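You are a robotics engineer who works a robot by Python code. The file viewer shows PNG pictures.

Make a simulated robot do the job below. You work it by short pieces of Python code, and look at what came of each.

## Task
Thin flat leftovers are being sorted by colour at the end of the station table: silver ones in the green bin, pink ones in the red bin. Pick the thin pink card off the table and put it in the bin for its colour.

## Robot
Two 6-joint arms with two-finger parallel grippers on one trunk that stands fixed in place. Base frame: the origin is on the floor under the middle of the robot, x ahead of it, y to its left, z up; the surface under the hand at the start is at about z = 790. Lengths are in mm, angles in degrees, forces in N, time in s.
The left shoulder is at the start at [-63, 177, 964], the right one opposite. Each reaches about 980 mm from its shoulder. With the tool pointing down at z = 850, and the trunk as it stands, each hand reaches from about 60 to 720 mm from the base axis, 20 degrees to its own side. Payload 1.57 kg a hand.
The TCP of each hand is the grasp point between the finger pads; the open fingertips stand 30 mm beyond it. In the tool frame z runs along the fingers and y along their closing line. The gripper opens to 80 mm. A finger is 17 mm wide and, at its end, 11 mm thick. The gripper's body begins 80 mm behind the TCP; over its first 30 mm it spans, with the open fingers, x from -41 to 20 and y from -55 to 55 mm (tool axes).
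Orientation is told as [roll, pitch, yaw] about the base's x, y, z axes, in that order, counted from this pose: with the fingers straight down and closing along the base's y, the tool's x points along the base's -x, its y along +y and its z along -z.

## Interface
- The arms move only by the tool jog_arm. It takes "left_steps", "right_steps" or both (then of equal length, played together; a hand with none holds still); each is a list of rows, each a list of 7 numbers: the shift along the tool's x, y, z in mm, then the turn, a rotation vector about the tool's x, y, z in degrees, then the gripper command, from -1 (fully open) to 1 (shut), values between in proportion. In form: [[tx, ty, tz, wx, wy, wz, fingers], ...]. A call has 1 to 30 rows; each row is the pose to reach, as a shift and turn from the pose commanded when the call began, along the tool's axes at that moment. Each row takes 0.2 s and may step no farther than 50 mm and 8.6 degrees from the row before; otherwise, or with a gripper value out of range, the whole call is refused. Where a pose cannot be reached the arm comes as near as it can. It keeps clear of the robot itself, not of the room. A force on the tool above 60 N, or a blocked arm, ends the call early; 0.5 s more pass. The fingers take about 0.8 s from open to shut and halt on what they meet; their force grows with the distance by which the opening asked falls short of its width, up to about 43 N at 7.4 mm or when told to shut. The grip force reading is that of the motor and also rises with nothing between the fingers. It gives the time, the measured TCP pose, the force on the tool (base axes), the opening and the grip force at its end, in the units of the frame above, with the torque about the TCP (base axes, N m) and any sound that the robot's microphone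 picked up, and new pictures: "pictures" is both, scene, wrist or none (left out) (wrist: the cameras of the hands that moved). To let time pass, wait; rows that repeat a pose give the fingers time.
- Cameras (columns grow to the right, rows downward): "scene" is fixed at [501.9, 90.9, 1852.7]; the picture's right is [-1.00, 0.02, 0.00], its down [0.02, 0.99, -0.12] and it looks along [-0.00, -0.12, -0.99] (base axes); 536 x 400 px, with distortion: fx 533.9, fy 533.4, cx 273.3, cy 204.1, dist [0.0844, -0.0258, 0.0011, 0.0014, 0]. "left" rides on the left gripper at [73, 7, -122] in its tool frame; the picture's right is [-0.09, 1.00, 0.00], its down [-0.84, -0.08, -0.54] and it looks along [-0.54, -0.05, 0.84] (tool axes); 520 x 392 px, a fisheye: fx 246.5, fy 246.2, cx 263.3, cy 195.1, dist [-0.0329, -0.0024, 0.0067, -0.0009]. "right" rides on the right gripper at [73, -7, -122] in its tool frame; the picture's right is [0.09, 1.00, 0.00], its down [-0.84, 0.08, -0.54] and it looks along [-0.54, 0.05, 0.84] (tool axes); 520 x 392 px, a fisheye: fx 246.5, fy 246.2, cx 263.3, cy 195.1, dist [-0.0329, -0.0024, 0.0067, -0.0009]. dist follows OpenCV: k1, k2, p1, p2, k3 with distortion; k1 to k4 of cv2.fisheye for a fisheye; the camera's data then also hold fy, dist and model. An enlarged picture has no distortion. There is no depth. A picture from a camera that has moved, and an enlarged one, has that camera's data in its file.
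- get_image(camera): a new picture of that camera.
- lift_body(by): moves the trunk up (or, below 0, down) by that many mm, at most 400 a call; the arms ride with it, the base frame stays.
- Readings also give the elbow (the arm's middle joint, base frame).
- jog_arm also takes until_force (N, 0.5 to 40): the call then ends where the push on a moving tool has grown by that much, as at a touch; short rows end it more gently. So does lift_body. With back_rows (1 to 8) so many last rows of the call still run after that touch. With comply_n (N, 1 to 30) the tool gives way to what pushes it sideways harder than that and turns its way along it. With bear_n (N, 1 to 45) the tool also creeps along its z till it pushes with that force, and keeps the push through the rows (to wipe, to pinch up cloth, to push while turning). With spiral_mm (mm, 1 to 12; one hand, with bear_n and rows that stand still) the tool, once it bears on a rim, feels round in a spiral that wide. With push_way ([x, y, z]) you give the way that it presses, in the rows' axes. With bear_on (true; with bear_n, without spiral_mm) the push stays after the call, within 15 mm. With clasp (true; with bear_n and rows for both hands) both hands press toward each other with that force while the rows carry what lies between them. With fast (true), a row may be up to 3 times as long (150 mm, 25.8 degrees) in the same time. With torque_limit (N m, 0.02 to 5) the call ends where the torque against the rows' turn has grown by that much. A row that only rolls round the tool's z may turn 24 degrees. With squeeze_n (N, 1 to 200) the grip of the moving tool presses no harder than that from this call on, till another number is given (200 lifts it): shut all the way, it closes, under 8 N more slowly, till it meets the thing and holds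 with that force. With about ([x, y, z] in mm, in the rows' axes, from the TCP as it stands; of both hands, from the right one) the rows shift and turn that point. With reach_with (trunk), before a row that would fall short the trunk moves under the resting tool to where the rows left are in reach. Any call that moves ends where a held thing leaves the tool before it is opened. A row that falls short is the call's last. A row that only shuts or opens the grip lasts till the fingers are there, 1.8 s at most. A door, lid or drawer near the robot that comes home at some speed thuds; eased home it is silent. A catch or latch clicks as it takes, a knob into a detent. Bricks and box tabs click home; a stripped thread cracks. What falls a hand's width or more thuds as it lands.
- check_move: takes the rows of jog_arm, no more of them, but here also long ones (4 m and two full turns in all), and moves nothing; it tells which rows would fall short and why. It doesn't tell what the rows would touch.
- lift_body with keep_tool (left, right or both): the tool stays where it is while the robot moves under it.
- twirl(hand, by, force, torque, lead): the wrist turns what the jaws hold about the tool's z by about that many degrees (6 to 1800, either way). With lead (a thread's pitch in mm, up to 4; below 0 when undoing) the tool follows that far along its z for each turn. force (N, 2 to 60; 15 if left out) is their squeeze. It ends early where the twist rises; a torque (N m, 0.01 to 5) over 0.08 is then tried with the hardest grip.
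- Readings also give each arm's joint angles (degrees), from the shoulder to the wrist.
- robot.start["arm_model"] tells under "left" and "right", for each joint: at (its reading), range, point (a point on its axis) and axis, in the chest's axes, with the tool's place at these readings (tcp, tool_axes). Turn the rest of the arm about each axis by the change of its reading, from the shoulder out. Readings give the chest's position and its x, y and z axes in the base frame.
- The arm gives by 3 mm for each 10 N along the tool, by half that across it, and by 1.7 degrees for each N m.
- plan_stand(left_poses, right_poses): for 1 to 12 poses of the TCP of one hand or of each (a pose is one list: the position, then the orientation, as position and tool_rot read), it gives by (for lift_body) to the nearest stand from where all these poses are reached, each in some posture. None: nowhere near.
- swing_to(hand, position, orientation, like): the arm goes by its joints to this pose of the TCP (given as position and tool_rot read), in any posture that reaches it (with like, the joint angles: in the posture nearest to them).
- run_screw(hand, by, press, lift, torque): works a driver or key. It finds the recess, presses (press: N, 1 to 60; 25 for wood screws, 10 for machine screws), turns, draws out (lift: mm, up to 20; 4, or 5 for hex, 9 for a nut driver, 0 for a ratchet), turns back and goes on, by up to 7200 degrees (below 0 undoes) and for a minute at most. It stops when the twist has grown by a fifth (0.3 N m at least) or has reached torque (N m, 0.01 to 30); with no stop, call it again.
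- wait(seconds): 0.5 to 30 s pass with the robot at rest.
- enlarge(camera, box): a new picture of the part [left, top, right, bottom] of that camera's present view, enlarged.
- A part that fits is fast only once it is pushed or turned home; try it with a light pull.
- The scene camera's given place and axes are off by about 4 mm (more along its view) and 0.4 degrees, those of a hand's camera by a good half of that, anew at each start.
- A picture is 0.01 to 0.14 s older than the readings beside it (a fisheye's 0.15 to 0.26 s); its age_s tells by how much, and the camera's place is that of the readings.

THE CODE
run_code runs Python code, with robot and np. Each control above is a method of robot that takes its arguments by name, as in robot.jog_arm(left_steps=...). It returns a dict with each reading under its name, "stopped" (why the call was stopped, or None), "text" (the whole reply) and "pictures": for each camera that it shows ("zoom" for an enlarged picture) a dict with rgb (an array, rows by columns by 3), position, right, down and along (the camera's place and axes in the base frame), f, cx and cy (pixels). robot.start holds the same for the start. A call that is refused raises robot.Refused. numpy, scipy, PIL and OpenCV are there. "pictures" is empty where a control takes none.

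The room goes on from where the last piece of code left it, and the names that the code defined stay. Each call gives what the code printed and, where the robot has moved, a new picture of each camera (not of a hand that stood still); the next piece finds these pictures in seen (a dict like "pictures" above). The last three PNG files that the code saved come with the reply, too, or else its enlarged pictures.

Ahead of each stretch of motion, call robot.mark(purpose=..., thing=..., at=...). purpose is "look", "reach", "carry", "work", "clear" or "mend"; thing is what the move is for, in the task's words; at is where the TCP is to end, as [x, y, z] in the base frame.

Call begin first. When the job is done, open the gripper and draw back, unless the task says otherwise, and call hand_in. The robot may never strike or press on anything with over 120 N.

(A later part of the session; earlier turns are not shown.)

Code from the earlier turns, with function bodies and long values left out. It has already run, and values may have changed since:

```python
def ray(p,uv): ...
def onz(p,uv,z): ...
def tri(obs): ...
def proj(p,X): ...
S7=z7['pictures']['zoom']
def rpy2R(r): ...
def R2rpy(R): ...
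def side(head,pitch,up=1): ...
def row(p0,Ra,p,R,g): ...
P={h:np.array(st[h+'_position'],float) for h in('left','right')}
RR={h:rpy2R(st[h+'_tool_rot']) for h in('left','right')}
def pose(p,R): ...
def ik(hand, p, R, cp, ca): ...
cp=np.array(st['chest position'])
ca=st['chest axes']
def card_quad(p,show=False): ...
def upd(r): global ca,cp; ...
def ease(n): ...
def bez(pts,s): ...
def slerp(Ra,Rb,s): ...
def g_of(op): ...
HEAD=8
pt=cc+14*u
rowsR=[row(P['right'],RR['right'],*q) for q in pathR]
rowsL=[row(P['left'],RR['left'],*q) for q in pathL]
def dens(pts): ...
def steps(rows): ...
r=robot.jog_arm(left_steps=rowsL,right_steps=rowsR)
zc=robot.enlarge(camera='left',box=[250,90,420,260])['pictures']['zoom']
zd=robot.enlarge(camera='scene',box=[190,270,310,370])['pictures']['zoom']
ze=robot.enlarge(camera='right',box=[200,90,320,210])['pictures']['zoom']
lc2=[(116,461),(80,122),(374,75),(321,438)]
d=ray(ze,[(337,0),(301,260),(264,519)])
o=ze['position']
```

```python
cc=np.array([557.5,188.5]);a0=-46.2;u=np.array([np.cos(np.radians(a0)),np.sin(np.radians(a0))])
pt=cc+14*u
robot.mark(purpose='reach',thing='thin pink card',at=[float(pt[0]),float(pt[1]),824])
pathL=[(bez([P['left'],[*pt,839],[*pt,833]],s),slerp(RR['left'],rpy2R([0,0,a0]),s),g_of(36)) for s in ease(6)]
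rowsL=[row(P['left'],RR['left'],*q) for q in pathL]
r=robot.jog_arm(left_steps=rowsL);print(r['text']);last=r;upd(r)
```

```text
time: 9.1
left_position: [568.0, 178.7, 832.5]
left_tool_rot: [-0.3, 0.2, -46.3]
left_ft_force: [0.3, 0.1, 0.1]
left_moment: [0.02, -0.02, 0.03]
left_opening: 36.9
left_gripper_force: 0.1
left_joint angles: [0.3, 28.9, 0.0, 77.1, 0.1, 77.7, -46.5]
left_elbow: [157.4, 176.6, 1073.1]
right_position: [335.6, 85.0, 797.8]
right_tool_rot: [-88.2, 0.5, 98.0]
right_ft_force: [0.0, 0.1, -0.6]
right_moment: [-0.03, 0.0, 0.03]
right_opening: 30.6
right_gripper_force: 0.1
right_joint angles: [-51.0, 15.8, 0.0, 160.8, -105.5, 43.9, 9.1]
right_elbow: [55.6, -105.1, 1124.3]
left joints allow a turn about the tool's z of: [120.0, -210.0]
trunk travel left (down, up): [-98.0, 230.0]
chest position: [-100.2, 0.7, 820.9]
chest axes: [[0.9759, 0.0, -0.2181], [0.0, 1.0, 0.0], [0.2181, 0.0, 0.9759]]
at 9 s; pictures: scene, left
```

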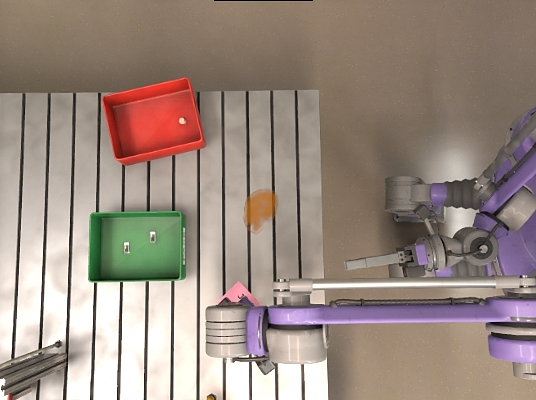

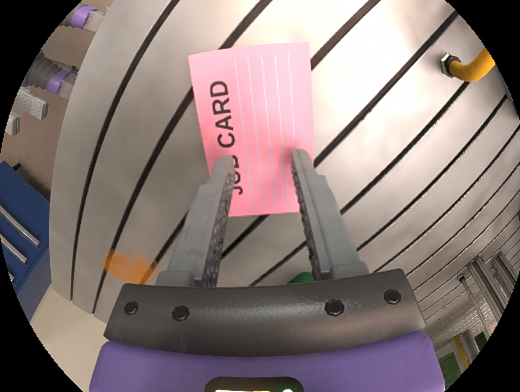

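```python
g=g_of(36)
r=robot.jog_arm(left_steps=[[0,0,z,0,0,0,g] for z in (3,5.5,7,8.5,10,11.5,13,14.5)],until_force=3);print(r['text']);last=r;upd(r)
zf=robot.enlarge(camera='left',box=[160,25,360,225])['pictures']['zoom']
zg=robot.enlarge(camera='right',box=[215,110,295,190])['pictures']['zoom']
```

```text
time: 10.9
left_position: [567.7, 179.0, 822.1]
left_tool_rot: [-0.2, 0.1, -46.4]
left_ft_force: [0.6, 0.3, 0.3]
left_moment: [-0.03, -0.01, 0.04]
left_opening: 36.9
left_gripper_force: 0.2
left_joint angles: [0.3, 28.7, 0.0, 79.0, 0.1, 77.7, -46.6]
left_elbow: [154.1, 177.9, 1074.9]
right_position: [335.6, 85.1, 797.8]
right_tool_rot: [-88.2, 0.5, 98.0]
right_ft_force: [0.0, 1.1, -0.3]
right_moment: [0.0, -0.02, -0.01]
right_opening: 30.6
right_gripper_force: 0.0
right_joint angles: [-51.0, 15.8, 0.0, 160.8, -105.5, 43.9, 9.1]
right_elbow: [55.6, -105.1, 1124.3]
left joints allow a turn about the tool's z of: [120.0, -210.0]
trunk travel left (down, up): [-99.0, 229.0]
chest position: [-100.2, 0.7, 820.9]
chest axes: [[0.9759, 0.0, -0.2181], [0.0, 1.0, 0.0], [0.2181, 0.0, 0.9759]]
stopped in row 7 (left hand): the force on the tool changed by as much as was asked; the commanded pose now lies on the row's line, as far along as the tool got
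at 11 s; pictures: scene, left, 044_zoom.png, 045_zoom.png
```

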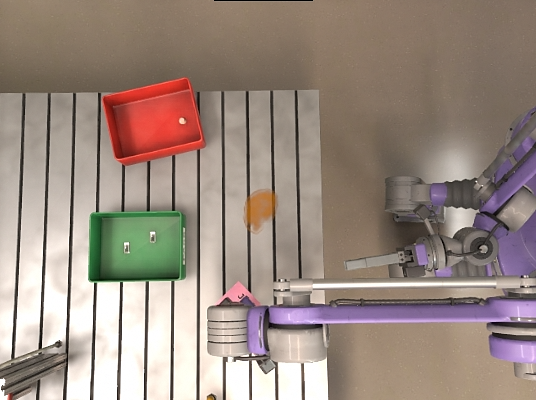

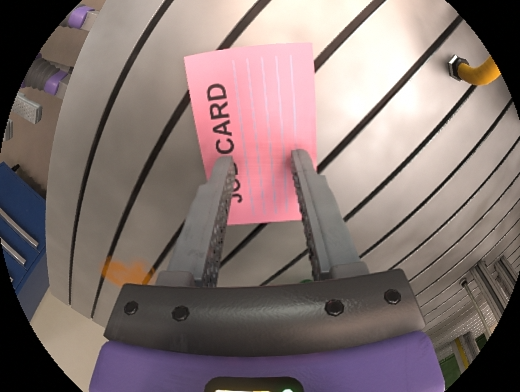

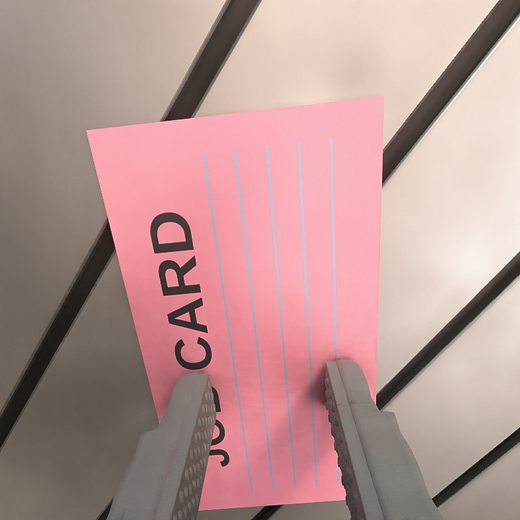

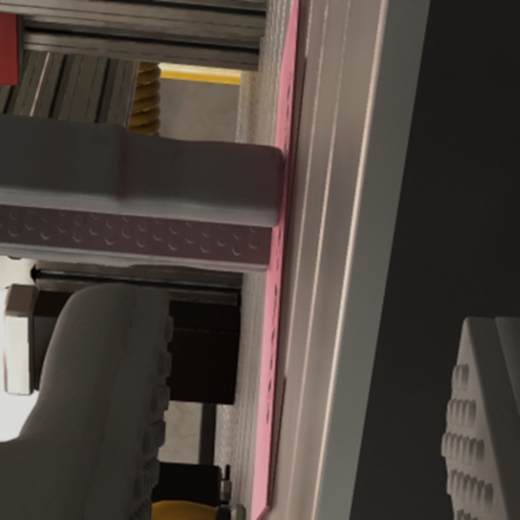

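```python
ne=onz(zf,[(86,130),(384,96)],795);print(ne,np.linalg.norm(ne[0]-ne[1]),RR['left'].T@(ne.mean(0)-P['left']))
tgt=np.array([441.0,160.5,P['left'][2]])
robot.mark(purpose='work',thing='thin pink card',at=[float(v) for v in tgt])
Rl=rpy2R([0,0,-46.4])
pathL=[(bez([P['left'],tgt],s),slerp(Rl,rpy2R([0,0,HEAD]),s),g) for s in ease(16)]
rowsL=[[0,0,0,0,0,0,g]]*2+[row(P['left'],Rl,*q) for q in pathL]
r=robot.jog_arm(left_steps=rowsL,bear_n=5);print(r['text']);last=r;upd(r)
```

```text
[[484.1 209.1 795. ]
 [539.2 261.8 795. ]] 76.2481805407055 [79.4 -1.6 27.2]
time: 14.8
left_position: [442.0, 160.8, 822.0]
left_tool_rot: [0.1, 0.4, 8.0]
left_ft_force: [0.5, -0.3, 3.8]
left_moment: [0.0, -0.04, -0.03]
left_opening: 36.9
left_gripper_force: 0.0
left_joint angles: [-2.0, 6.1, 0.0, 91.3, -0.4, 77.8, 10.2]
left_elbow: [35.8, 177.6, 1140.6]
right_position: [335.5, 85.0, 797.8]
right_tool_rot: [-88.2, 0.5, 98.0]
right_ft_force: [-1.3, 0.2, -0.6]
right_moment: [0.05, 0.01, 0.03]
right_opening: 30.6
right_gripper_force: 0.0
right_joint angles: [-51.0, 15.8, 0.0, 160.8, -105.5, 43.9, 9.1]
right_elbow: [55.6, -105.1, 1124.3]
left joints allow a turn about the tool's z of: [180.0, -160.0]
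trunk travel left (down, up): [-99.0, 229.0]
chest position: [-100.3, 0.7, 820.9]
chest axes: [[0.976, 0.0, -0.218], [0.0, 1.0, 0.0], [0.218, 0.0, 0.976]]
at 15 s; pictures: scene, left
```

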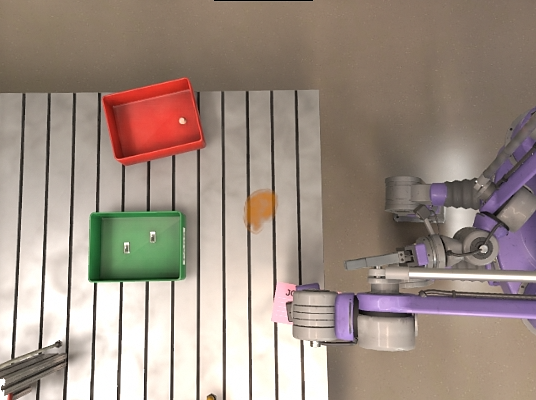

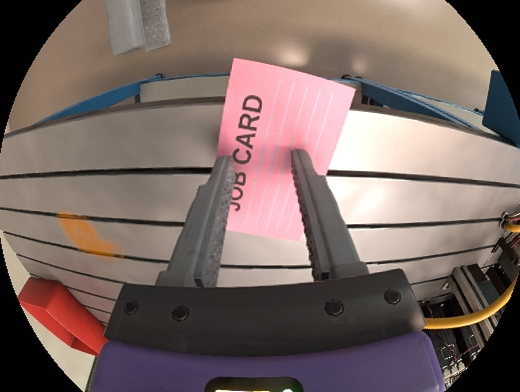

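```python
zh=robot.enlarge(camera='left',box=[170,35,390,255])['pictures']['zoom']
zi=robot.enlarge(camera='right',box=[190,120,340,270])['pictures']['zoom']
zj=robot.enlarge(camera='left',box=[80,0,260,140])['pictures']['zoom']
```

```text
at 15 s; pictures: 049_zoom.png, 050_zoom.png, 051_zoom.png
```

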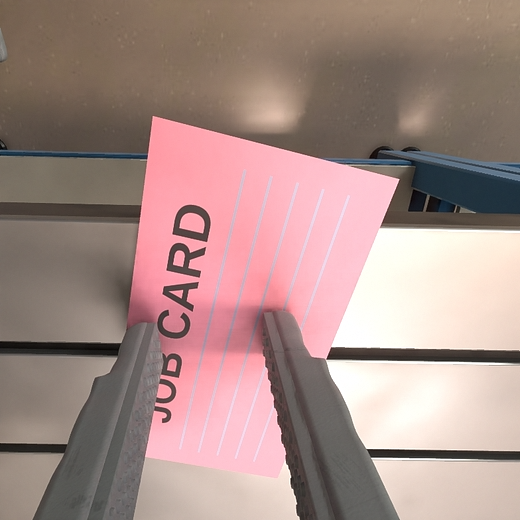

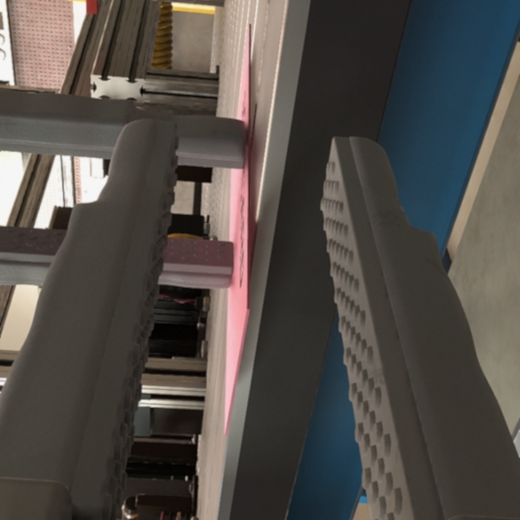

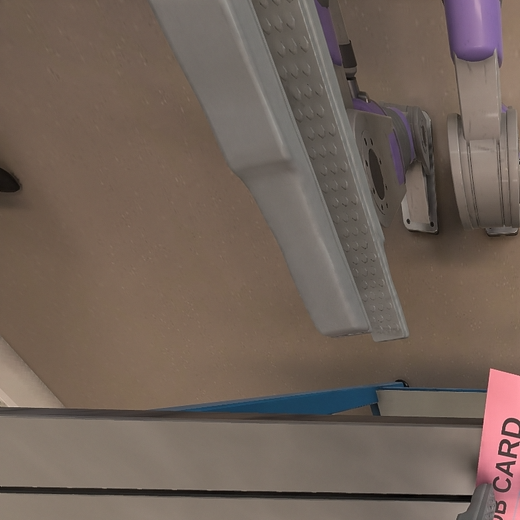

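```python
for z in (792,795):
    c=onz(zh,[(153,116),(399,179),(277,477)],z);print(z,c,np.linalg.norm(c[0]-c[1]),np.linalg.norm(c[2]-c[1]),np.degrees(np.arctan2(*(c[2]-c[1])[1::-1])))
    print('edge',onz(zh,[(0,216),(135,221),(382,227),(519,231)],z))
print('plate bottom',onz(zh,[(0,203),(519,216)],762))
print('right lower fingertip seen',onz(zj,[(374,342),(409,337)],781.6),onz(zj,[(374,342),(409,337)],784.6),'expected',P['right']+RR['right']@[8.5,15.3,30],P['right']+RR['right']@[-8.5,15.3,30])
print('corner',tri([(zh,(399,179)),(zi,(225,435))]),tri([(zh,(153,116)),(zi,(249,309))]))
d=ray(zi,[(225,435),(249,309),(250,24)]);o=zi['position']
for di,x in zip(d,(368,362,489)): print(o+di*(x-o[0])/di[0])
print('tips in right cam',proj(zi,[P['right']+RR['right']@[sx,sy,30] for sx in (8.5,-8.5) for sy in(-15.3,15.3)]))
```

```text
792 [[371.4 139.4 792. ]
 [384.4 216.5 792. ]
 [512.1 194.3 792. ]] 78.21009846780787 129.67373452627942 -9.865172239161932
edge [[401.6  88.5 792. ]
 [401.  132.7 792. ]
 [398.9 214.8 792. ]
 [397.9 261.  792. ]]
795 [[371.3 139.7 795. ]
 [384.1 215.3 795. ]
 [509.4 193.5 795. ]] 76.67556416170308 127.12944934917779 -9.865172239161947
edge [[401.   89.8 795. ]
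 [400.4 133.2 795. ]
 [398.4 213.7 795. ]
 [397.4 258.9 795. ]]
plate bottom [[402.9  76.1 762. ]
 [397.8 279.  762. ]]
right lower fingertip seen [[362.5  76.  781.6]
 [359.4  95.2 781.6]] [[362.6  77.5 784.6]
 [359.6  96.4 784.6]] expected [365.9  80.5 781.6] [363.6  97.4 781.5]
corner (array([385.3, 214.3, 795. ]), [1.5166523127543114, 1.5166523127543776]) (array([371.4, 139.6, 794.2]), [0.07630023857909424, 0.07630023857911032])
[368.  188.6 796.5]
[362.  130.3 795.2]
[489.  115.  794.8]
tips in right cam [[189.6 115.8]
 [337.5 128.3]
 [186.  189.3]
 [326.1 200.5]]
at 15 s; pictures: none, as the robot has not moved
```

```python
tgt=np.array([425.5,156,P['left'][2]])
robot.mark(purpose='work',thing='thin pink card',at=[float(v) for v in tgt])
Rl=rpy2R([0,0,8])
pathL=[(bez([P['left'],tgt],s),slerp(Rl,rpy2R([0,0,19]),s),g) for s in ease(6)]
rowsL=[[0,0,0,0,0,0,g]]+[row(P['left'],Rl,*q) for q in pathL]
r=robot.jog_arm(left_steps=rowsL,bear_n=7);print(r['text']);last=r;upd(r)
zh=robot.enlarge(camera='left',box=[170,35,390,255])['pictures']['zoom']
zi=robot.enlarge(camera='right',box=[190,120,340,270])['pictures']['zoom']
```

```text
time: 16.7
left_position: [426.1, 156.2, 822.7]
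left_tool_rot: [0.1, 0.4, 19.3]
left_ft_force: [1.2, 0.5, 6.5]
left_moment: [-0.04, -0.08, -0.03]
left_opening: 36.9
left_gripper_force: 0.0
left_joint angles: [-2.7, 3.5, 0.0, 92.2, -0.6, 77.8, 22.1]
left_elbow: [23.5, 176.7, 1145.9]
right_position: [335.5, 85.0, 797.8]
right_tool_rot: [-88.2, 0.5, 98.0]
right_ft_force: [0.1, -0.6, -0.7]
right_moment: [-0.01, -0.01, 0.02]
right_opening: 30.6
right_gripper_force: 0.0
right_joint angles: [-51.0, 15.8, 0.0, 160.8, -105.5, 43.9, 9.1]
right_elbow: [55.6, -105.1, 1124.3]
left joints allow a turn about the tool's z of: [190.0, -150.0]
trunk travel left (down, up): [-99.0, 229.0]
chest position: [-100.4, 0.7, 820.9]
chest axes: [[0.976, 0.0, -0.2179], [0.0, 1.0, 0.0001], [0.2179, -0.0001, 0.976]]
at 17 s; pictures: scene, left, 053_zoom.png, 054_zoom.png
```

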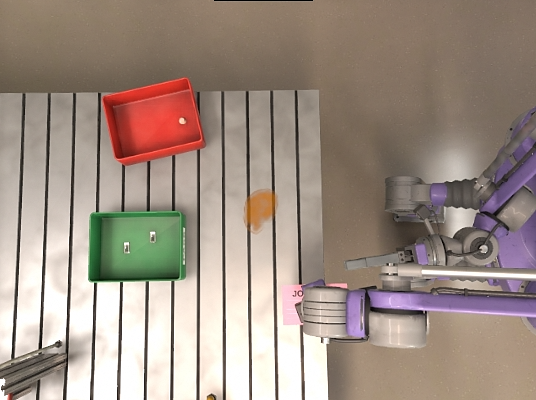

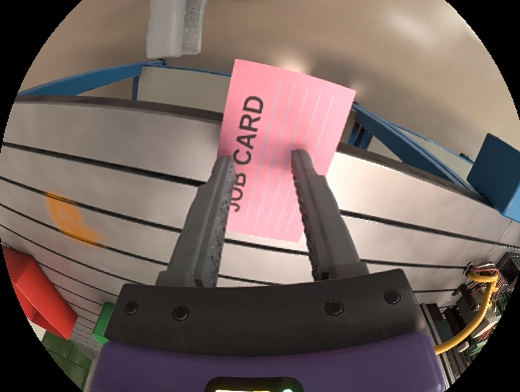

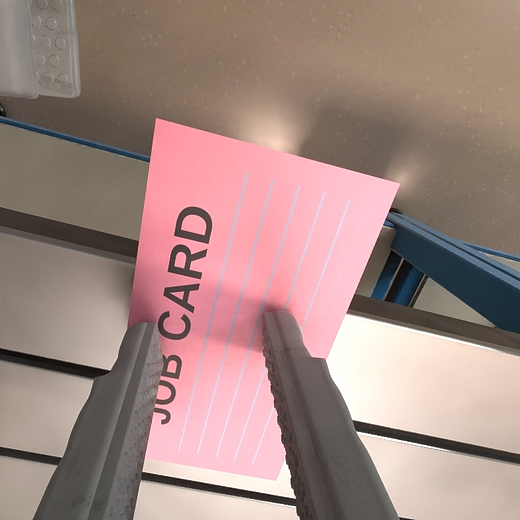

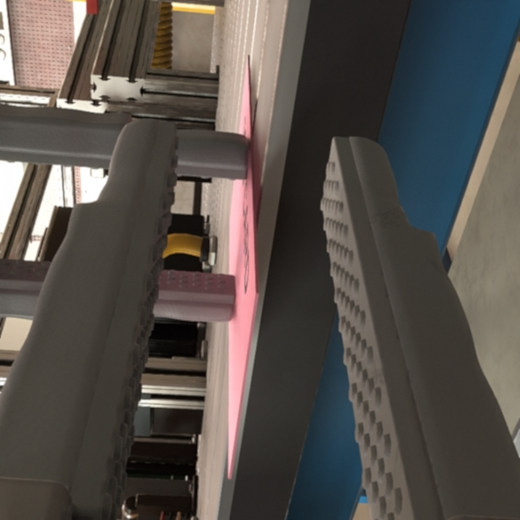

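```python
for z in (793,795):
    c=onz(zh,[(156,118),(400,184),(276,480)],z);print(z,c,np.linalg.norm(c[0]-c[1]),np.linalg.norm(c[2]-c[1]),np.degrees(np.arctan2(*(c[2]-c[1])[1::-1])))
    print('edge',onz(zh,[(0,234),(134,264),(352,314),(519,354)],z))
    print('edge2',onz(zh,[(0,208),(138,240),(361,294),(519,331)],z),onz(zh,[(0,208),(138,240),(361,294),(519,331)],755))
print('corner',tri([(zh,(400,184)),(zi,(229,478))]),tri([(zh,(156,118)),(zi,(256,290))]))
print('right lower fingertip seen',onz(zh,[(38,97),(80,97)],781.6),'expected',P['right']+RR['right']@[-8.5,15.3,30])
print('scene',onz(seen['scene'],[(347,283),(281,285),(283,325)],793))
# heights along table front from right camera
d=ray(zi,[(298,0),(262,250),(222,519),(310,0),(272,250),(233,519),(412,0),(288,519)]);o=zi['position'];print(o+d*((403-o[0])/d[:,:1]))
Rg=side(2,1,-1)
G=np.array([362.,160,793.3])
pathR=[(bez([P['right'],[336,135,794],G],s),slerp(RR['right'],Rg,s),g_of(32)) for s in ease(8)]
rowsR=[row(P['right'],RR['right'],*q) for q in pathR]
print(robot.check_move(right_steps=rowsR)['text'])
```

```text
793 [[361.4 122.1 793. ]
 [360.2 199.1 793. ]
 [488.8 201.4 793. ]] 77.01463148488294 128.65644663100102 0.9918546708184747
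edge [[405.9  77.8 793. ]
 [405.  122.2 793. ]
 [403.9 202.2 793. ]
 [403.6 271.4 793. ]]
edge2 [[397.6  77.8 793. ]
 [396.8 122.3 793. ]
 [396.1 202.2 793. ]
 [395.1 265.5 793. ]] [[407.9  62.8 755. ]
 [406.9 118.4 755. ]
 [406.  218.5 755. ]
 [404.8 297.8 755. ]]
795 [[361.3 122.3 795. ]
 [360.1 198.3 795. ]
 [487.1 200.5 795. ]] 75.99118123259213 126.94672640999103 0.9918546708184772
edge [[405.2  78.5 795. ]
 [404.4 122.4 795. ]
 [403.3 201.3 795. ]
 [403.  269.6 795. ]]
edge2 [[397.   78.6 795. ]
 [396.2 122.5 795. ]
 [395.6 201.3 795. ]
 [394.6 263.8 795. ]] [[407.9  62.8 755. ]
 [406.9 118.4 755. ]
 [406.  218.5 755. ]
 [404.8 297.8 755. ]]
corner (array([360. , 198.6, 794.5]), [0.14545560972349955, 0.1454556097235356]) (array([361.1, 122.6, 794.4]), [0.3958216867389697, 0.3958216867389383])
right lower fingertip seen [[365.1  84.9 781.6]
 [362.   97.4 781.6]] expected [363.6  97.4 781.5]
scene [[358.5 122.7 793. ]
 [487.7 123.9 793. ]
 [485.8 200.3 793. ]]
[[403.   69.5 789.3]
 [403.  145.8 789.4]
 [403.  292.7 790.1]
 [403.   69.2 786.6]
 [403.  145.6 786.5]
 [403.  292.4 785.5]
 [403.   67.  762.9]
 [403.  290.7 762.7]]
every row is in reach
at 17 s; pictures: scene
```

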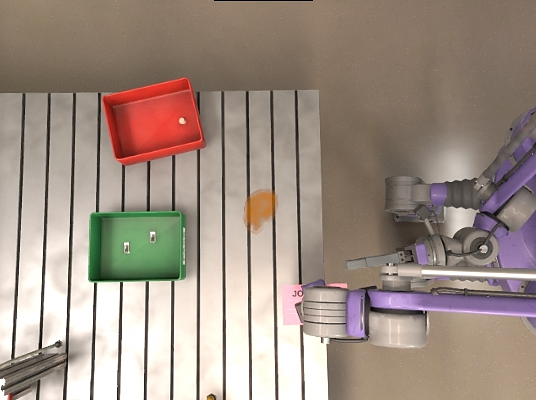

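```python
Rg=side(1,0.5,-1)
G=np.array([360.,160.5,793.6])
robot.mark(purpose='reach',thing='thin pink card',at=[float(v) for v in G])
pathR=[(bez([P['right'],[336,135,794],G],s),slerp(RR['right'],Rg,s),g_of(32)) for s in ease(8)]
rowsR=[row(P['right'],RR['right'],*q) for q in pathR]
r=robot.jog_arm(right_steps=rowsR);print(r['text']);last=r;upd(r)
zi=robot.enlarge(camera='right',box=[190,100,340,250])['pictures']['zoom']
zh=robot.enlarge(camera='left',box=[170,15,390,235])['pictures']['zoom']
```

```text
time: 18.6
left_position: [425.8, 156.0, 822.7]
left_tool_rot: [0.1, 0.4, 19.4]
left_ft_force: [0.7, 0.4, 6.7]
left_moment: [-0.04, -0.08, 0.01]
left_opening: 36.9
left_gripper_force: 0.0
left_joint angles: [-2.8, 3.5, 0.0, 92.2, -0.6, 77.8, 22.2]
left_elbow: [24.1, 173.8, 1148.2]
right_position: [361.1, 161.8, 793.1]
right_tool_rot: [-89.2, -0.1, 91.0]
right_ft_force: [0.1, 0.1, 0.3]
right_moment: [-0.01, -0.01, -0.03]
right_opening: 30.6
right_gripper_force: 0.0
right_joint angles: [-57.7, 25.6, 0.0, 152.4, -104.0, 57.4, 7.4]
right_elbow: [73.4, -49.1, 1098.3]
right joints allow a turn about the tool's z of: [160.0, -180.0]
trunk travel left (down, up): [-99.0, 229.0]
chest position: [-100.4, 0.7, 820.9]
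chest axes: [[0.976, 0.0, -0.2179], [0.0, 1.0, 0.0], [0.2179, 0.0, 0.976]]
at 19 s; pictures: scene, right, 059_zoom.png, 060_zoom.png
```

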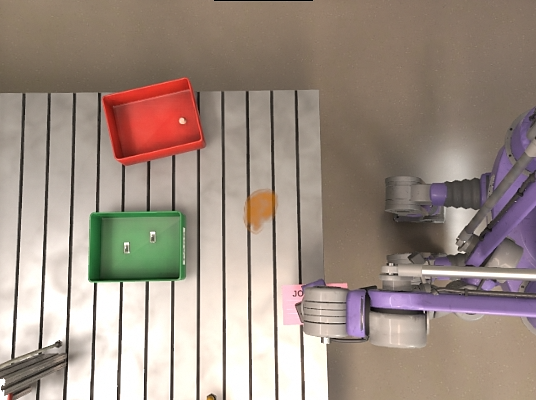

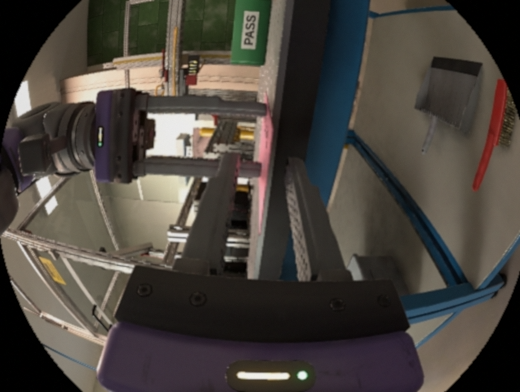

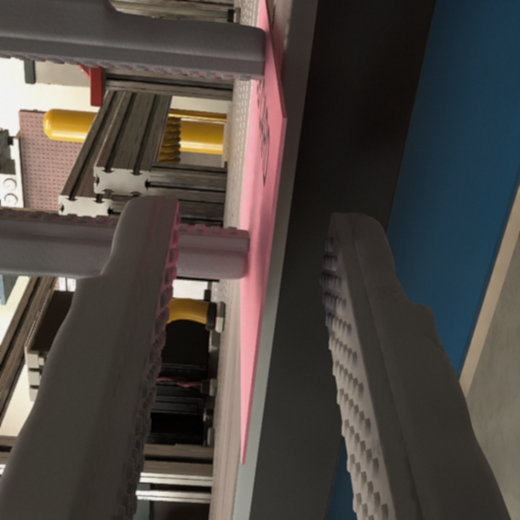

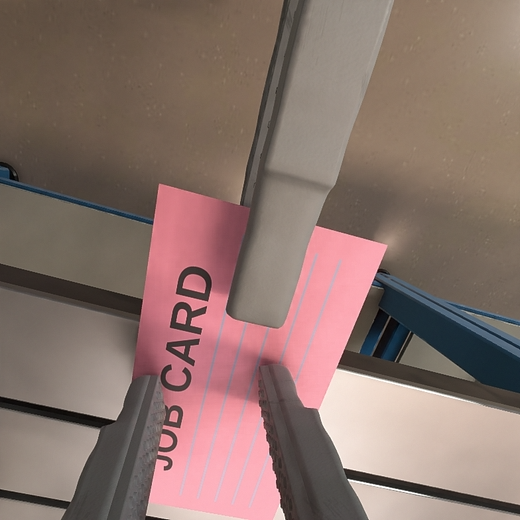

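```python
r=robot.jog_arm(right_steps=[[0,0.7,0,0,0,0,0.6],[0,0.7,0,0,0,0,1]]);upd(r)
print({k:r[k] for k in r if k.startswith('right') or k in('left_ft_force','stopped')})
Lend=np.array([440,290,985.])
pathL=[(bez([P['left'],P['left']+[0,0,70],[430,180,970],Lend],s),slerp(RR['left'],rpy2R([0,0,0]),s*s),g) for s in ease(10)]
rowsL=[row(P['left'],RR['left'],*q) for q in pathL]
ck=robot.check_move(left_steps=rowsL)['text'];print(ck)
if r['stopped'] is None and r['right_opening']<3 and 'every row' in ck:
    robot.mark(purpose='clear',thing='thin pink card',at=[float(v) for v in Lend])
    r=robot.jog_arm(left_steps=rowsL);print(r['text']);upd(r)
zi=robot.enlarge(camera='right',box=[190,70,350,230])['pictures']['zoom']
```

```text
{'stopped': None, 'left_ft_force': [0.4, 0.1, 7.8], 'right_position': [361.4, 161.6, 791.7], 'right_tool_rot': [-89.1, 0.0, 90.9], 'right_ft_force': [-0.9, 0.4, -0.3], 'right_moment': [-0.02, 0.05, -0.03], 'right_opening': 1.2, 'right_gripper_force': 42.9, 'right_joint angles': [-57.7, 25.8, 0.0, 152.7, -103.9, 57.4, 7.4], 'right_elbow': [72.7, -45.6, 1100.0], "right joints allow a turn about the tool's z of": [160.0, -180.0]}
every row is in reach
time: 22.1
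left_position: [438.2, 290.8, 982.1]
left_tool_rot: [-0.2, -0.1, -0.2]
left_ft_force: [0.0, -0.8, 0.4]
left_moment: [-0.01, -0.01, 0.01]
left_opening: 36.9
left_gripper_force: 0.1
left_joint angles: [15.5, 8.4, 0.0, 62.0, 3.7, 77.8, -16.0]
left_elbow: [50.3, 188.3, 1137.0]
right_position: [359.4, 161.0, 792.6]
right_tool_rot: [-89.2, 0.0, 91.0]
right_ft_force: [-0.1, -0.6, 0.3]
right_moment: [0.01, 0.01, -0.03]
right_opening: 1.2
right_gripper_force: 43.0
right_joint angles: [-57.7, 25.8, 0.0, 152.6, -104.1, 57.4, 7.4]
right_elbow: [76.0, -52.9, 1098.6]
left joints allow a turn about the tool's z of: [150.0, -180.0]
trunk travel left (down, up): [-99.0, 229.0]
chest position: [-100.2, 0.6, 820.9]
chest axes: [[0.9759, 0.0001, -0.218], [0.0, 1.0, 0.0002], [0.218, -0.0002, 0.9759]]
at 22 s; pictures: scene, right, left, 065_zoom.png
```

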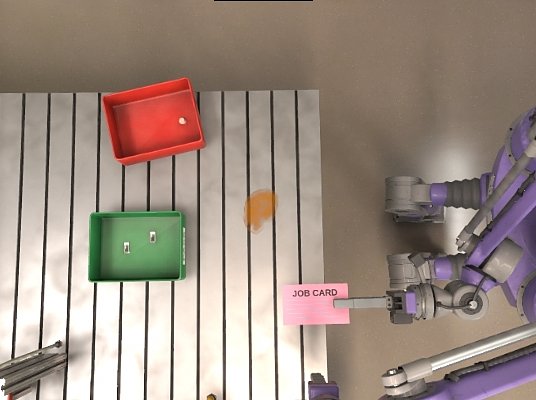

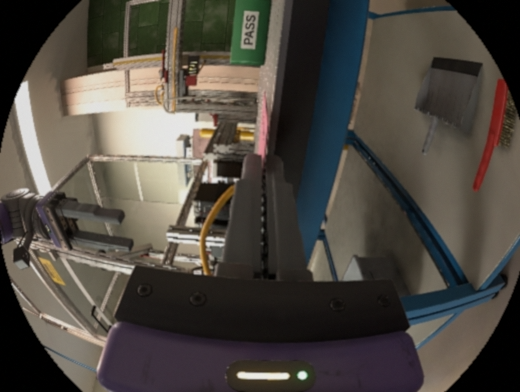

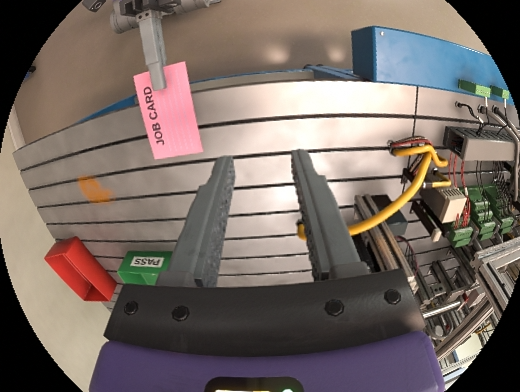

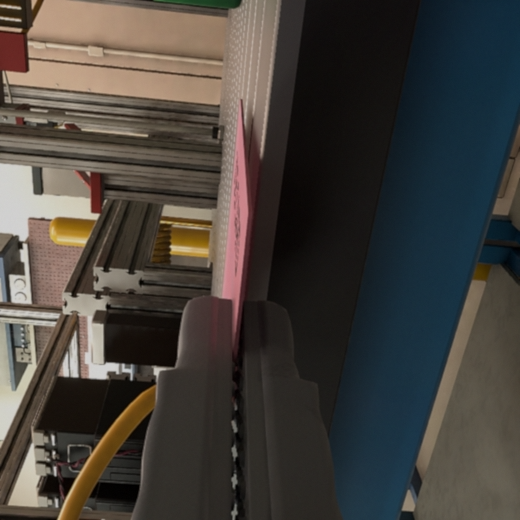

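```python
BH=11.5;bc=np.array([729.0,-196.5,0]);bu=np.array([np.cos(np.radians(BH)),np.sin(np.radians(BH)),0]);bv=np.array([-bu[1],bu[0],0])
TH=50
Rrel=side(BH,TH,-1)
rel=bc+70*bu+[0,0,800]-127*Rrel[:,2];print(rel)
hov=rel+[0,0,78]-12*bu
n=24
pathR=[(bez([P['right'],P['right']+[0,-15,130],[480,-150,1000],hov],s),slerp(RR['right'],Rrel,np.clip((s-0.04)/0.86,0,1)),1) for s in ease(n)]
rowsR=[row(P['right'],RR['right'],*q) for q in pathR]
_,pl,_=ik('left',P['left'],RR['left'],cp,ca)
for p,R,_g in pathR:
    j,pts,D=ik('right',p,R,cp,ca)
    dmin=np.linalg.norm(dens(pts)[:,None]-dens(pl)[None],axis=2).min()
    print(p,j,'cardtip',p+R@[-38,0,127],'body',p+R@[0,55,-80],round(dmin))
print(steps(rowsR))
print(robot.check_move(right_steps=rowsR+[row(P['right'],RR['right'],rel,Rrel,1)])['text'])
```

```text
[ 717.6 -198.8  897.3]
[359.5 160.1 798.8] [ -57.9   24.4  151.7 -104.    57.7    7.3] cardtip [485.8 200.3 797. ] body [278.7 158.7 744.9] 183
[359.9 158.  807.5] [ -58.    22.6  150.1 -104.    57.7    7.3] cardtip [486.2 198.2 805.7] body [279.2 156.6 753.6] 183
[361.  154.3 818.2] [ -57.9   19.   147.  -102.2   57.1    6.2] cardtip [487.  195.2 812.9] body [278.9 152.3 766.6] 181
[363.1 148.2 830.6] [ -57.5   14.6  143.1 -100.    56.2    4.9] cardtip [488.6 190.  820.8] body [279.3 145.5 781.8] 181
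[366.5 139.4 844.3] [-56.7   9.6 138.4 -97.4  54.8   3.3] cardtip [491.2 182.  829.5] body [280.9 135.7 798.8] 184
[371.6 127.3 858.8] [-55.4   4.2 133.  -94.4  52.9   1.5] cardtip [495.1 171.  838.4] body [284.1 122.7 817.1] 189
[378.6 112.  873.8] [-53.3  -1.4 126.9 -91.1  50.2  -0.8] cardtip [500.6 156.6 847.4] body [289.2 106.3 836.2] 197
[387.7  93.3 888.8] [-50.3  -6.9 120.4 -87.2  46.9  -3.7] cardtip [507.8 139.  856.1] body [296.7  86.5 855.7] 210
[399.2  71.5 903.4] [-46.4 -11.7 113.7 -82.5  42.7  -7.5] cardtip [516.9 118.3 864.3] body [306.6  63.7 875.2] 228
[413.1  47.2 917.3] [-41.5 -15.5 107.2 -76.6  37.7 -12.9] cardtip [528.   95.  871.7] body [319.2  38.2 894.2] 249
[429.3  20.9 930.3] [-35.7 -17.9 101.1 -68.5  32.5 -20.9] cardtip [541.   69.7 878.1] body [334.5  10.7 912.4] 270
[447.9  -6.5 942. ] [-29.2 -18.7  95.8 -57.   27.6 -32.6] cardtip [556.   43.1 883.3] body [352.3 -17.9 929.5] 291
[468.7 -34.3 952.2] [-22.5 -17.7  91.3 -41.4  24.1 -48.8] cardtip [572.7  16.1 887.3] body [372.6 -46.8 945.1] 317
[491.3 -61.6 960.8] [-16.2 -15.4  87.6 -23.6  23.  -67.5] cardtip [591.  -10.4 890. ] body [395.1 -75.2 959.1] 339
[515.3 -87.6 967.7] [-10.6 -11.7  84.3  -8.   24.4 -84.3] cardtip [610.5 -35.8 891.4] body [ 419.4 -102.2  971.3] 352
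[ 540.5 -111.5  973. ] [ -6.   -7.2  81.3   2.9  27.2 -96.4] cardtip [631.  -59.2 891.5] body [ 445.1 -127.1  981.7] 353
[ 566.2 -132.8  976.7] [  -2.4   -2.    78.3    9.6   30.5 -104.3] cardtip [652.  -80.1 890.5] body [ 471.4 -149.3  990.1] 353
[ 591.8 -151.2  978.9] [   0.3    3.6   75.1   13.3   33.8 -109.1] cardtip [672.9 -98.1 888.5] body [ 497.9 -168.5  996.8] 353
[ 616.6 -166.4  979.8] [   2.3    9.6   71.6   15.3   36.8 -112. ] cardtip [ 693.4 -113.1  885.8] body [ 523.8 -184.4 1001.9] 353
[ 640.1 -178.5  979.7] [   3.6   15.8   67.7   16.2   39.4 -113.8] cardtip [ 712.7 -125.   882.6] body [ 548.4 -197.1 1005.5] 353
[ 661.5 -187.6  978.9] [   4.5   20.7   65.1   17.2   39.7 -115.1] cardtip [ 733.9 -134.1  881.6] body [ 569.8 -206.3 1004.8] 353
[ 680.  -194.2  977.7] [   5.    25.3   62.3   17.8   39.9 -115.9] cardtip [ 752.5 -140.7  880.4] body [ 588.4 -212.8 1003.6] 353
[ 695.1 -198.6  976.4] [   5.4   29.7   59.4   18.2   40.  -116.4] cardtip [ 767.5 -145.   879.1] body [ 603.4 -217.2 1002.3] 353
[ 705.8 -201.2  975.3] [   5.5   33.4   56.7   18.4   40.  -116.6] cardtip [ 778.3 -147.7  878. ] body [ 614.2 -219.9 1001.2] 353
(np.float64(36.45711882923789), np.float64(3.2801104063386575))
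every row is in reach
at 22 s; pictures: scene
```

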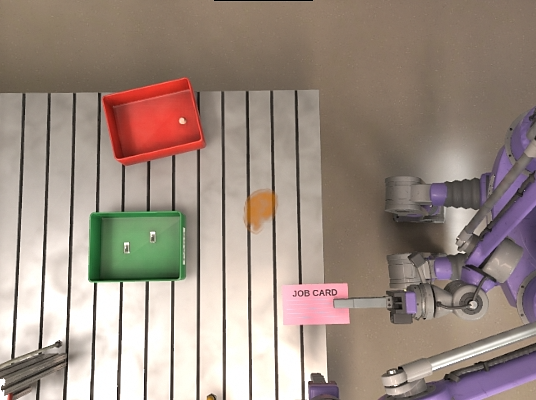

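```python
robot.mark(purpose='carry',thing='thin pink card',at=[float(v) for v in rel])
r=robot.jog_arm(right_steps=rowsR);print(r['text']);upd(r)
zk=robot.enlarge(camera='scene',box=[90,60,230,170])['pictures']['zoom']
zl=robot.enlarge(camera='right',box=[160,20,390,250])['pictures']['zoom']
```

```text
time: 27.3
left_position: [438.5, 290.8, 981.6]
left_tool_rot: [-0.2, -0.1, -0.1]
left_ft_force: [-1.1, -0.2, 0.0]
left_moment: [-0.02, -0.02, 0.01]
left_opening: 36.9
left_gripper_force: 0.1
left_joint angles: [15.4, 8.3, 0.0, 62.0, 3.6, 77.8, -15.9]
left_elbow: [50.3, 188.3, 1137.0]
right_position: [706.5, -201.0, 974.3]
right_tool_rot: [-40.3, -0.1, 101.4]
right_ft_force: [-0.3, -0.2, 0.0]
right_moment: [0.03, -0.03, -0.01]
right_opening: 1.2
right_gripper_force: 43.0
right_joint angles: [5.4, 33.1, 0.0, 57.1, 18.5, 39.8, -116.5]
right_elbow: [170.9, -195.5, 1055.4]
right joints allow a turn about the tool's z of: [290.0, -50.0]
trunk travel left (down, up): [-99.0, 229.0]
chest position: [-100.0, 0.7, 820.9]
chest axes: [[0.9759, 0.0, -0.2183], [0.0, 1.0, 0.0001], [0.2183, -0.0001, 0.9759]]
at 27 s; pictures: scene, right, 070_zoom.png, 071_zoom.png
```

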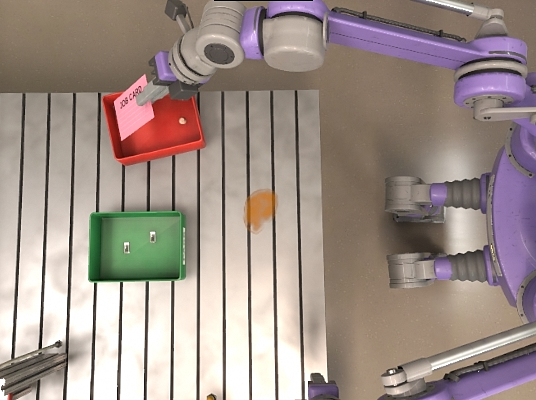

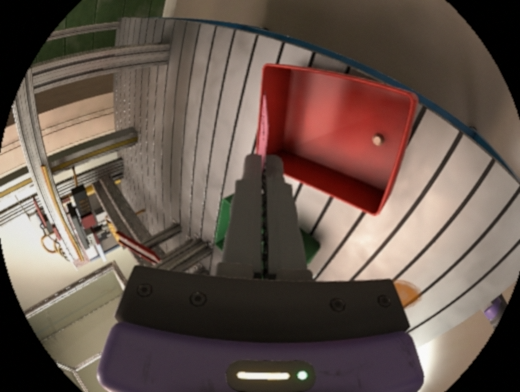

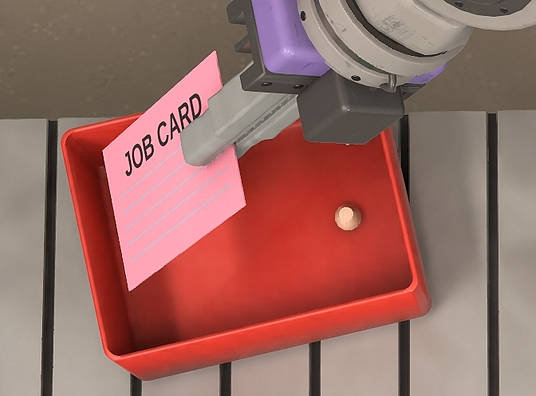

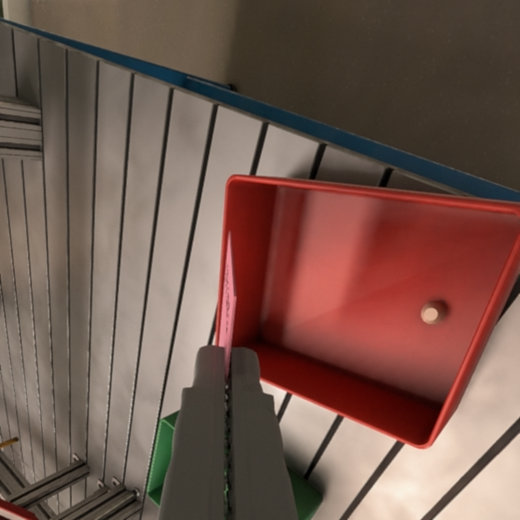

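```python
def sv(X):
    X=np.atleast_2d(X)-bc;return np.stack([X@bu,X@bv,X[:,2]],1)
cor=np.array([P['right']+RR['right']@[x,0,z] for x,z in((38,0),(-38,0),(-38,127),(38,127))])
print(sv(cor),proj(zk,cor),proj(zl,cor))
print('card far corner',sv(tri([(zk,(103,150)),(zl,(230,231))])[0]))
print('rim',sv(onz(zl,[(233,179),(426,444)],854)),sv(onz(seen['right'],[(414,97)],854)))
print('floor',sv(onz(zl,[(258,339),(277,187),(440,404)],794.5)))
print('floor corner',tri([(zl,(258,339)),(S7,(142,345))]))
print('thing',sv(tri([(zk,(347,213)),(zl,(430,315))])[0]))
```

```text
[[-23.  -37.9 974.2]
 [-22.9  38.1 974.4]
 [ 59.3  38.1 877.5]
 [ 59.1 -37.9 877.4]] [[209.1  58.1]
 [240.2 210.8]
 [126.2 297.1]
 [ 99.  158. ]] [[239.8 285.7]
 [219.6 471.7]
 [222.6 347. ]
 [233.9 225.2]]
card far corner [[ 53.3 -36.9 888.5]]
rim [[ 82.  -59.4 854. ]
 [-76.9  56.6 854. ]] [[-77.3 -62.7 854. ]]
floor [[ 86.5  62.8 794.5]
 [ 88.7 -55.2 794.5]
 [-68.8  58.1 794.5]]
floor corner (array([ 789.7, -132. ,  818.1]), [1.3347264976078708, 1.3347264976077975])
thing [[-50.   -1.5 813. ]]
at 27 s; pictures: none, as the robot has not moved
```

```python
rel2=rel+[0,0,1]+1*bu
pathR=[(bez([P['right'],rel2],s),slerp(RR['right'],Rrel,s),1) for s in ease(9)]
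rowsR=[row(P['right'],RR['right'],*q) for q in pathR]
r=robot.jog_arm(right_steps=rowsR);print(r['text']);upd(r)
zk=robot.enlarge(camera='scene',box=[90,60,230,170])['pictures']['zoom']
zl=robot.enlarge(camera='right',box=[160,20,390,250])['pictures']['zoom']
```

```text
time: 29.6
left_position: [438.3, 290.9, 981.7]
left_tool_rot: [-0.2, -0.1, -0.1]
left_ft_force: [0.6, -0.1, -0.5]
left_moment: [0.04, -0.03, 0.03]
left_opening: 36.9
left_gripper_force: 0.0
left_joint angles: [15.4, 8.3, 0.0, 62.0, 3.6, 77.8, -15.9]
left_elbow: [50.3, 188.3, 1137.0]
right_position: [717.7, -200.3, 899.6]
right_tool_rot: [-39.9, -0.3, 101.3]
right_ft_force: [0.3, -0.3, 0.3]
right_moment: [-0.01, 0.0, -0.02]
right_opening: 1.2
right_gripper_force: 43.1
right_joint angles: [5.1, 32.1, 0.0, 71.7, 18.0, 40.0, -115.9]
right_elbow: [168.0, -193.8, 1059.4]
right joints allow a turn about the tool's z of: [290.0, -50.0]
trunk travel left (down, up): [-99.0, 229.0]
chest position: [-100.2, 0.7, 820.9]
chest axes: [[0.9759, 0.0, -0.218], [0.0, 1.0, 0.0], [0.218, 0.0, 0.9759]]
at 30 s; pictures: scene, right, 074_zoom.png, 075_zoom.png
```

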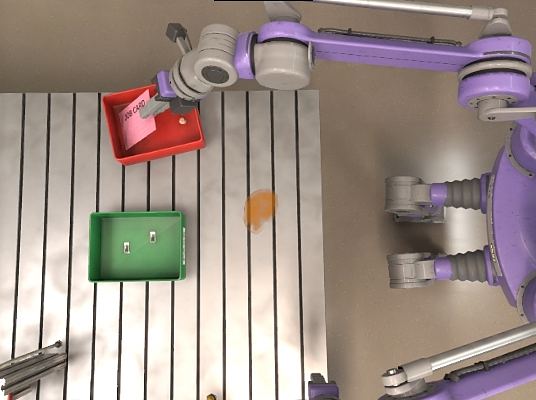

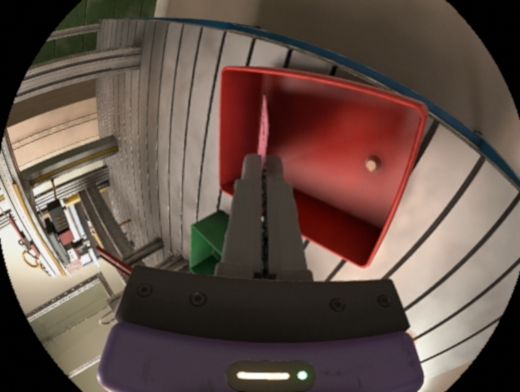

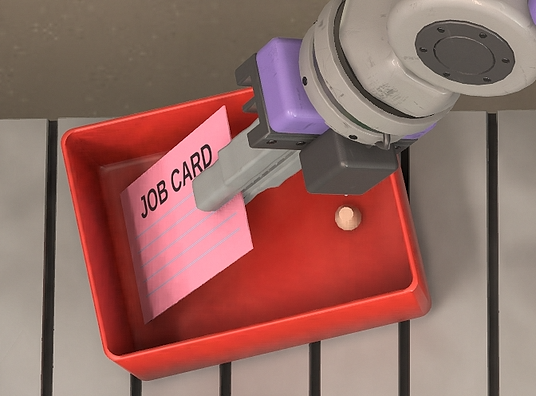

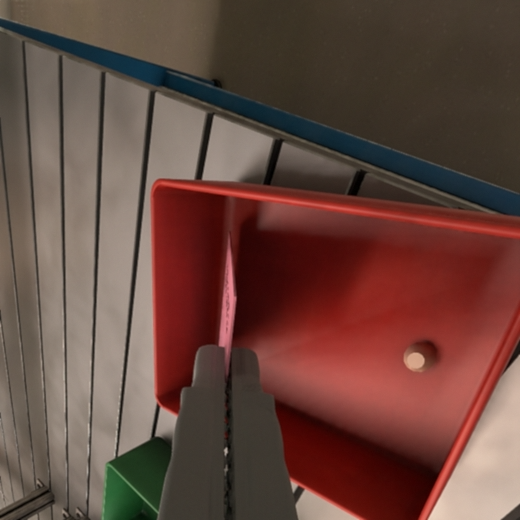

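```python
end=P['right']-70*RR['right'][:,2]+[0,0,35]-25*bu
robot.mark(purpose='clear',thing='thin pink card',at=[float(v) for v in end])
pathR=[(bez([P['right'],P['right']-55*RR['right'][:,2],end],s),RR['right'],g_of(30+50*min(1,s*1.5))) for s in ease(10)]
rowsR=[[0,0,0,0,0,0,g_of(14)],[0,0,0,0,0,0,g_of(30)]]+[row(P['right'],RR['right'],*q) for q in pathR]
r=robot.jog_arm(right_steps=rowsR);print(r['text']);upd(r)
zk=robot.enlarge(camera='scene',box=[90,70,220,170])['pictures']['zoom']
zl=robot.enlarge(camera='right',box=[220,40,400,220])['pictures']['zoom']
```

```text
time: 32.8
left_position: [438.3, 290.9, 981.7]
left_tool_rot: [-0.2, -0.1, -0.1]
left_ft_force: [0.4, 0.2, -0.7]
left_moment: [-0.02, -0.01, -0.01]
left_opening: 36.9
left_gripper_force: 0.1
left_joint angles: [15.4, 8.3, 0.0, 62.0, 3.6, 77.8, -15.9]
left_elbow: [50.3, 188.3, 1137.0]
right_position: [648.6, -214.0, 990.2]
right_tool_rot: [-39.9, -0.3, 101.3]
right_ft_force: [0.3, 0.0, 0.8]
right_moment: [0.02, 0.01, 0.02]
right_opening: 77.8
right_gripper_force: 0.0
right_joint angles: [7.6, 19.1, 0.0, 64.2, 20.7, 40.8, -119.4]
right_elbow: [107.9, -192.0, 1107.3]
right joints allow a turn about the tool's z of: [290.0, -50.0]
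trunk travel left (down, up): [-99.0, 229.0]
chest position: [-100.2, 0.7, 820.9]
chest axes: [[0.9759, 0.0, -0.218], [0.0, 1.0, 0.0], [0.218, 0.0, 0.9759]]
at 33 s; pictures: scene, right, 078_zoom.png, 079_zoom.png
```

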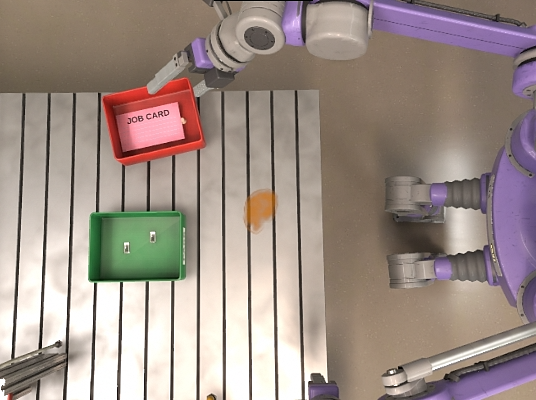

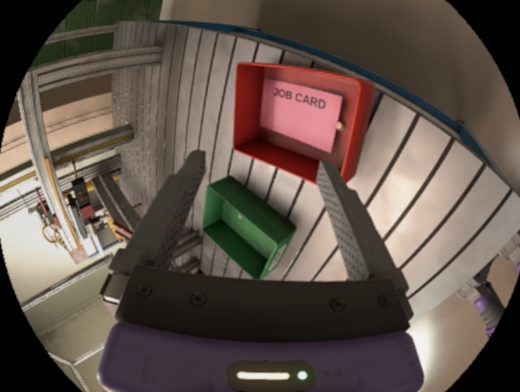

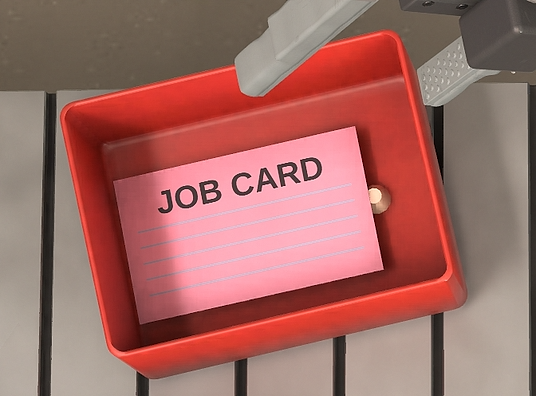

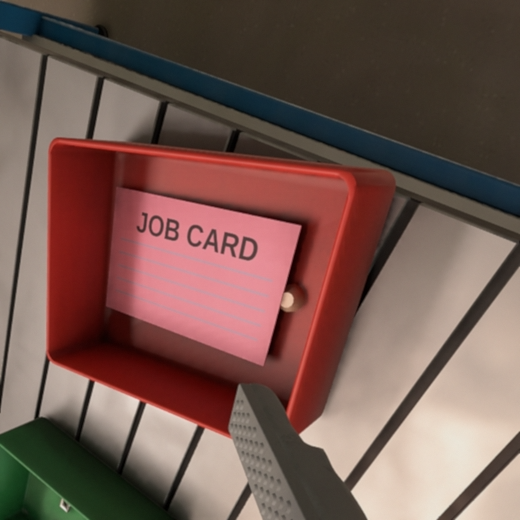

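```python
for a,b in [((114,181),(116,187)),((356,126),(302,224)),((383,269),(264,365)),((141,324),(106,306))]:
    x,e=tri([(zk,a),(zl,b)]);print(sv(x),np.round(e,1))
```

```text
[[ 73.8 -38.8 806.9]] [0.2 0.2]
[[-51.  -38.2 813.9]] [1.4 1.4]
[[-49.   36.4 810.3]] [1.3 1.3]
[[ 75.4  35.8 804.6]] [0.4 0.4]
at 33 s; pictures: none, as the robot has not moved
```

Request:
hand_in()

```text
Handed in.
```

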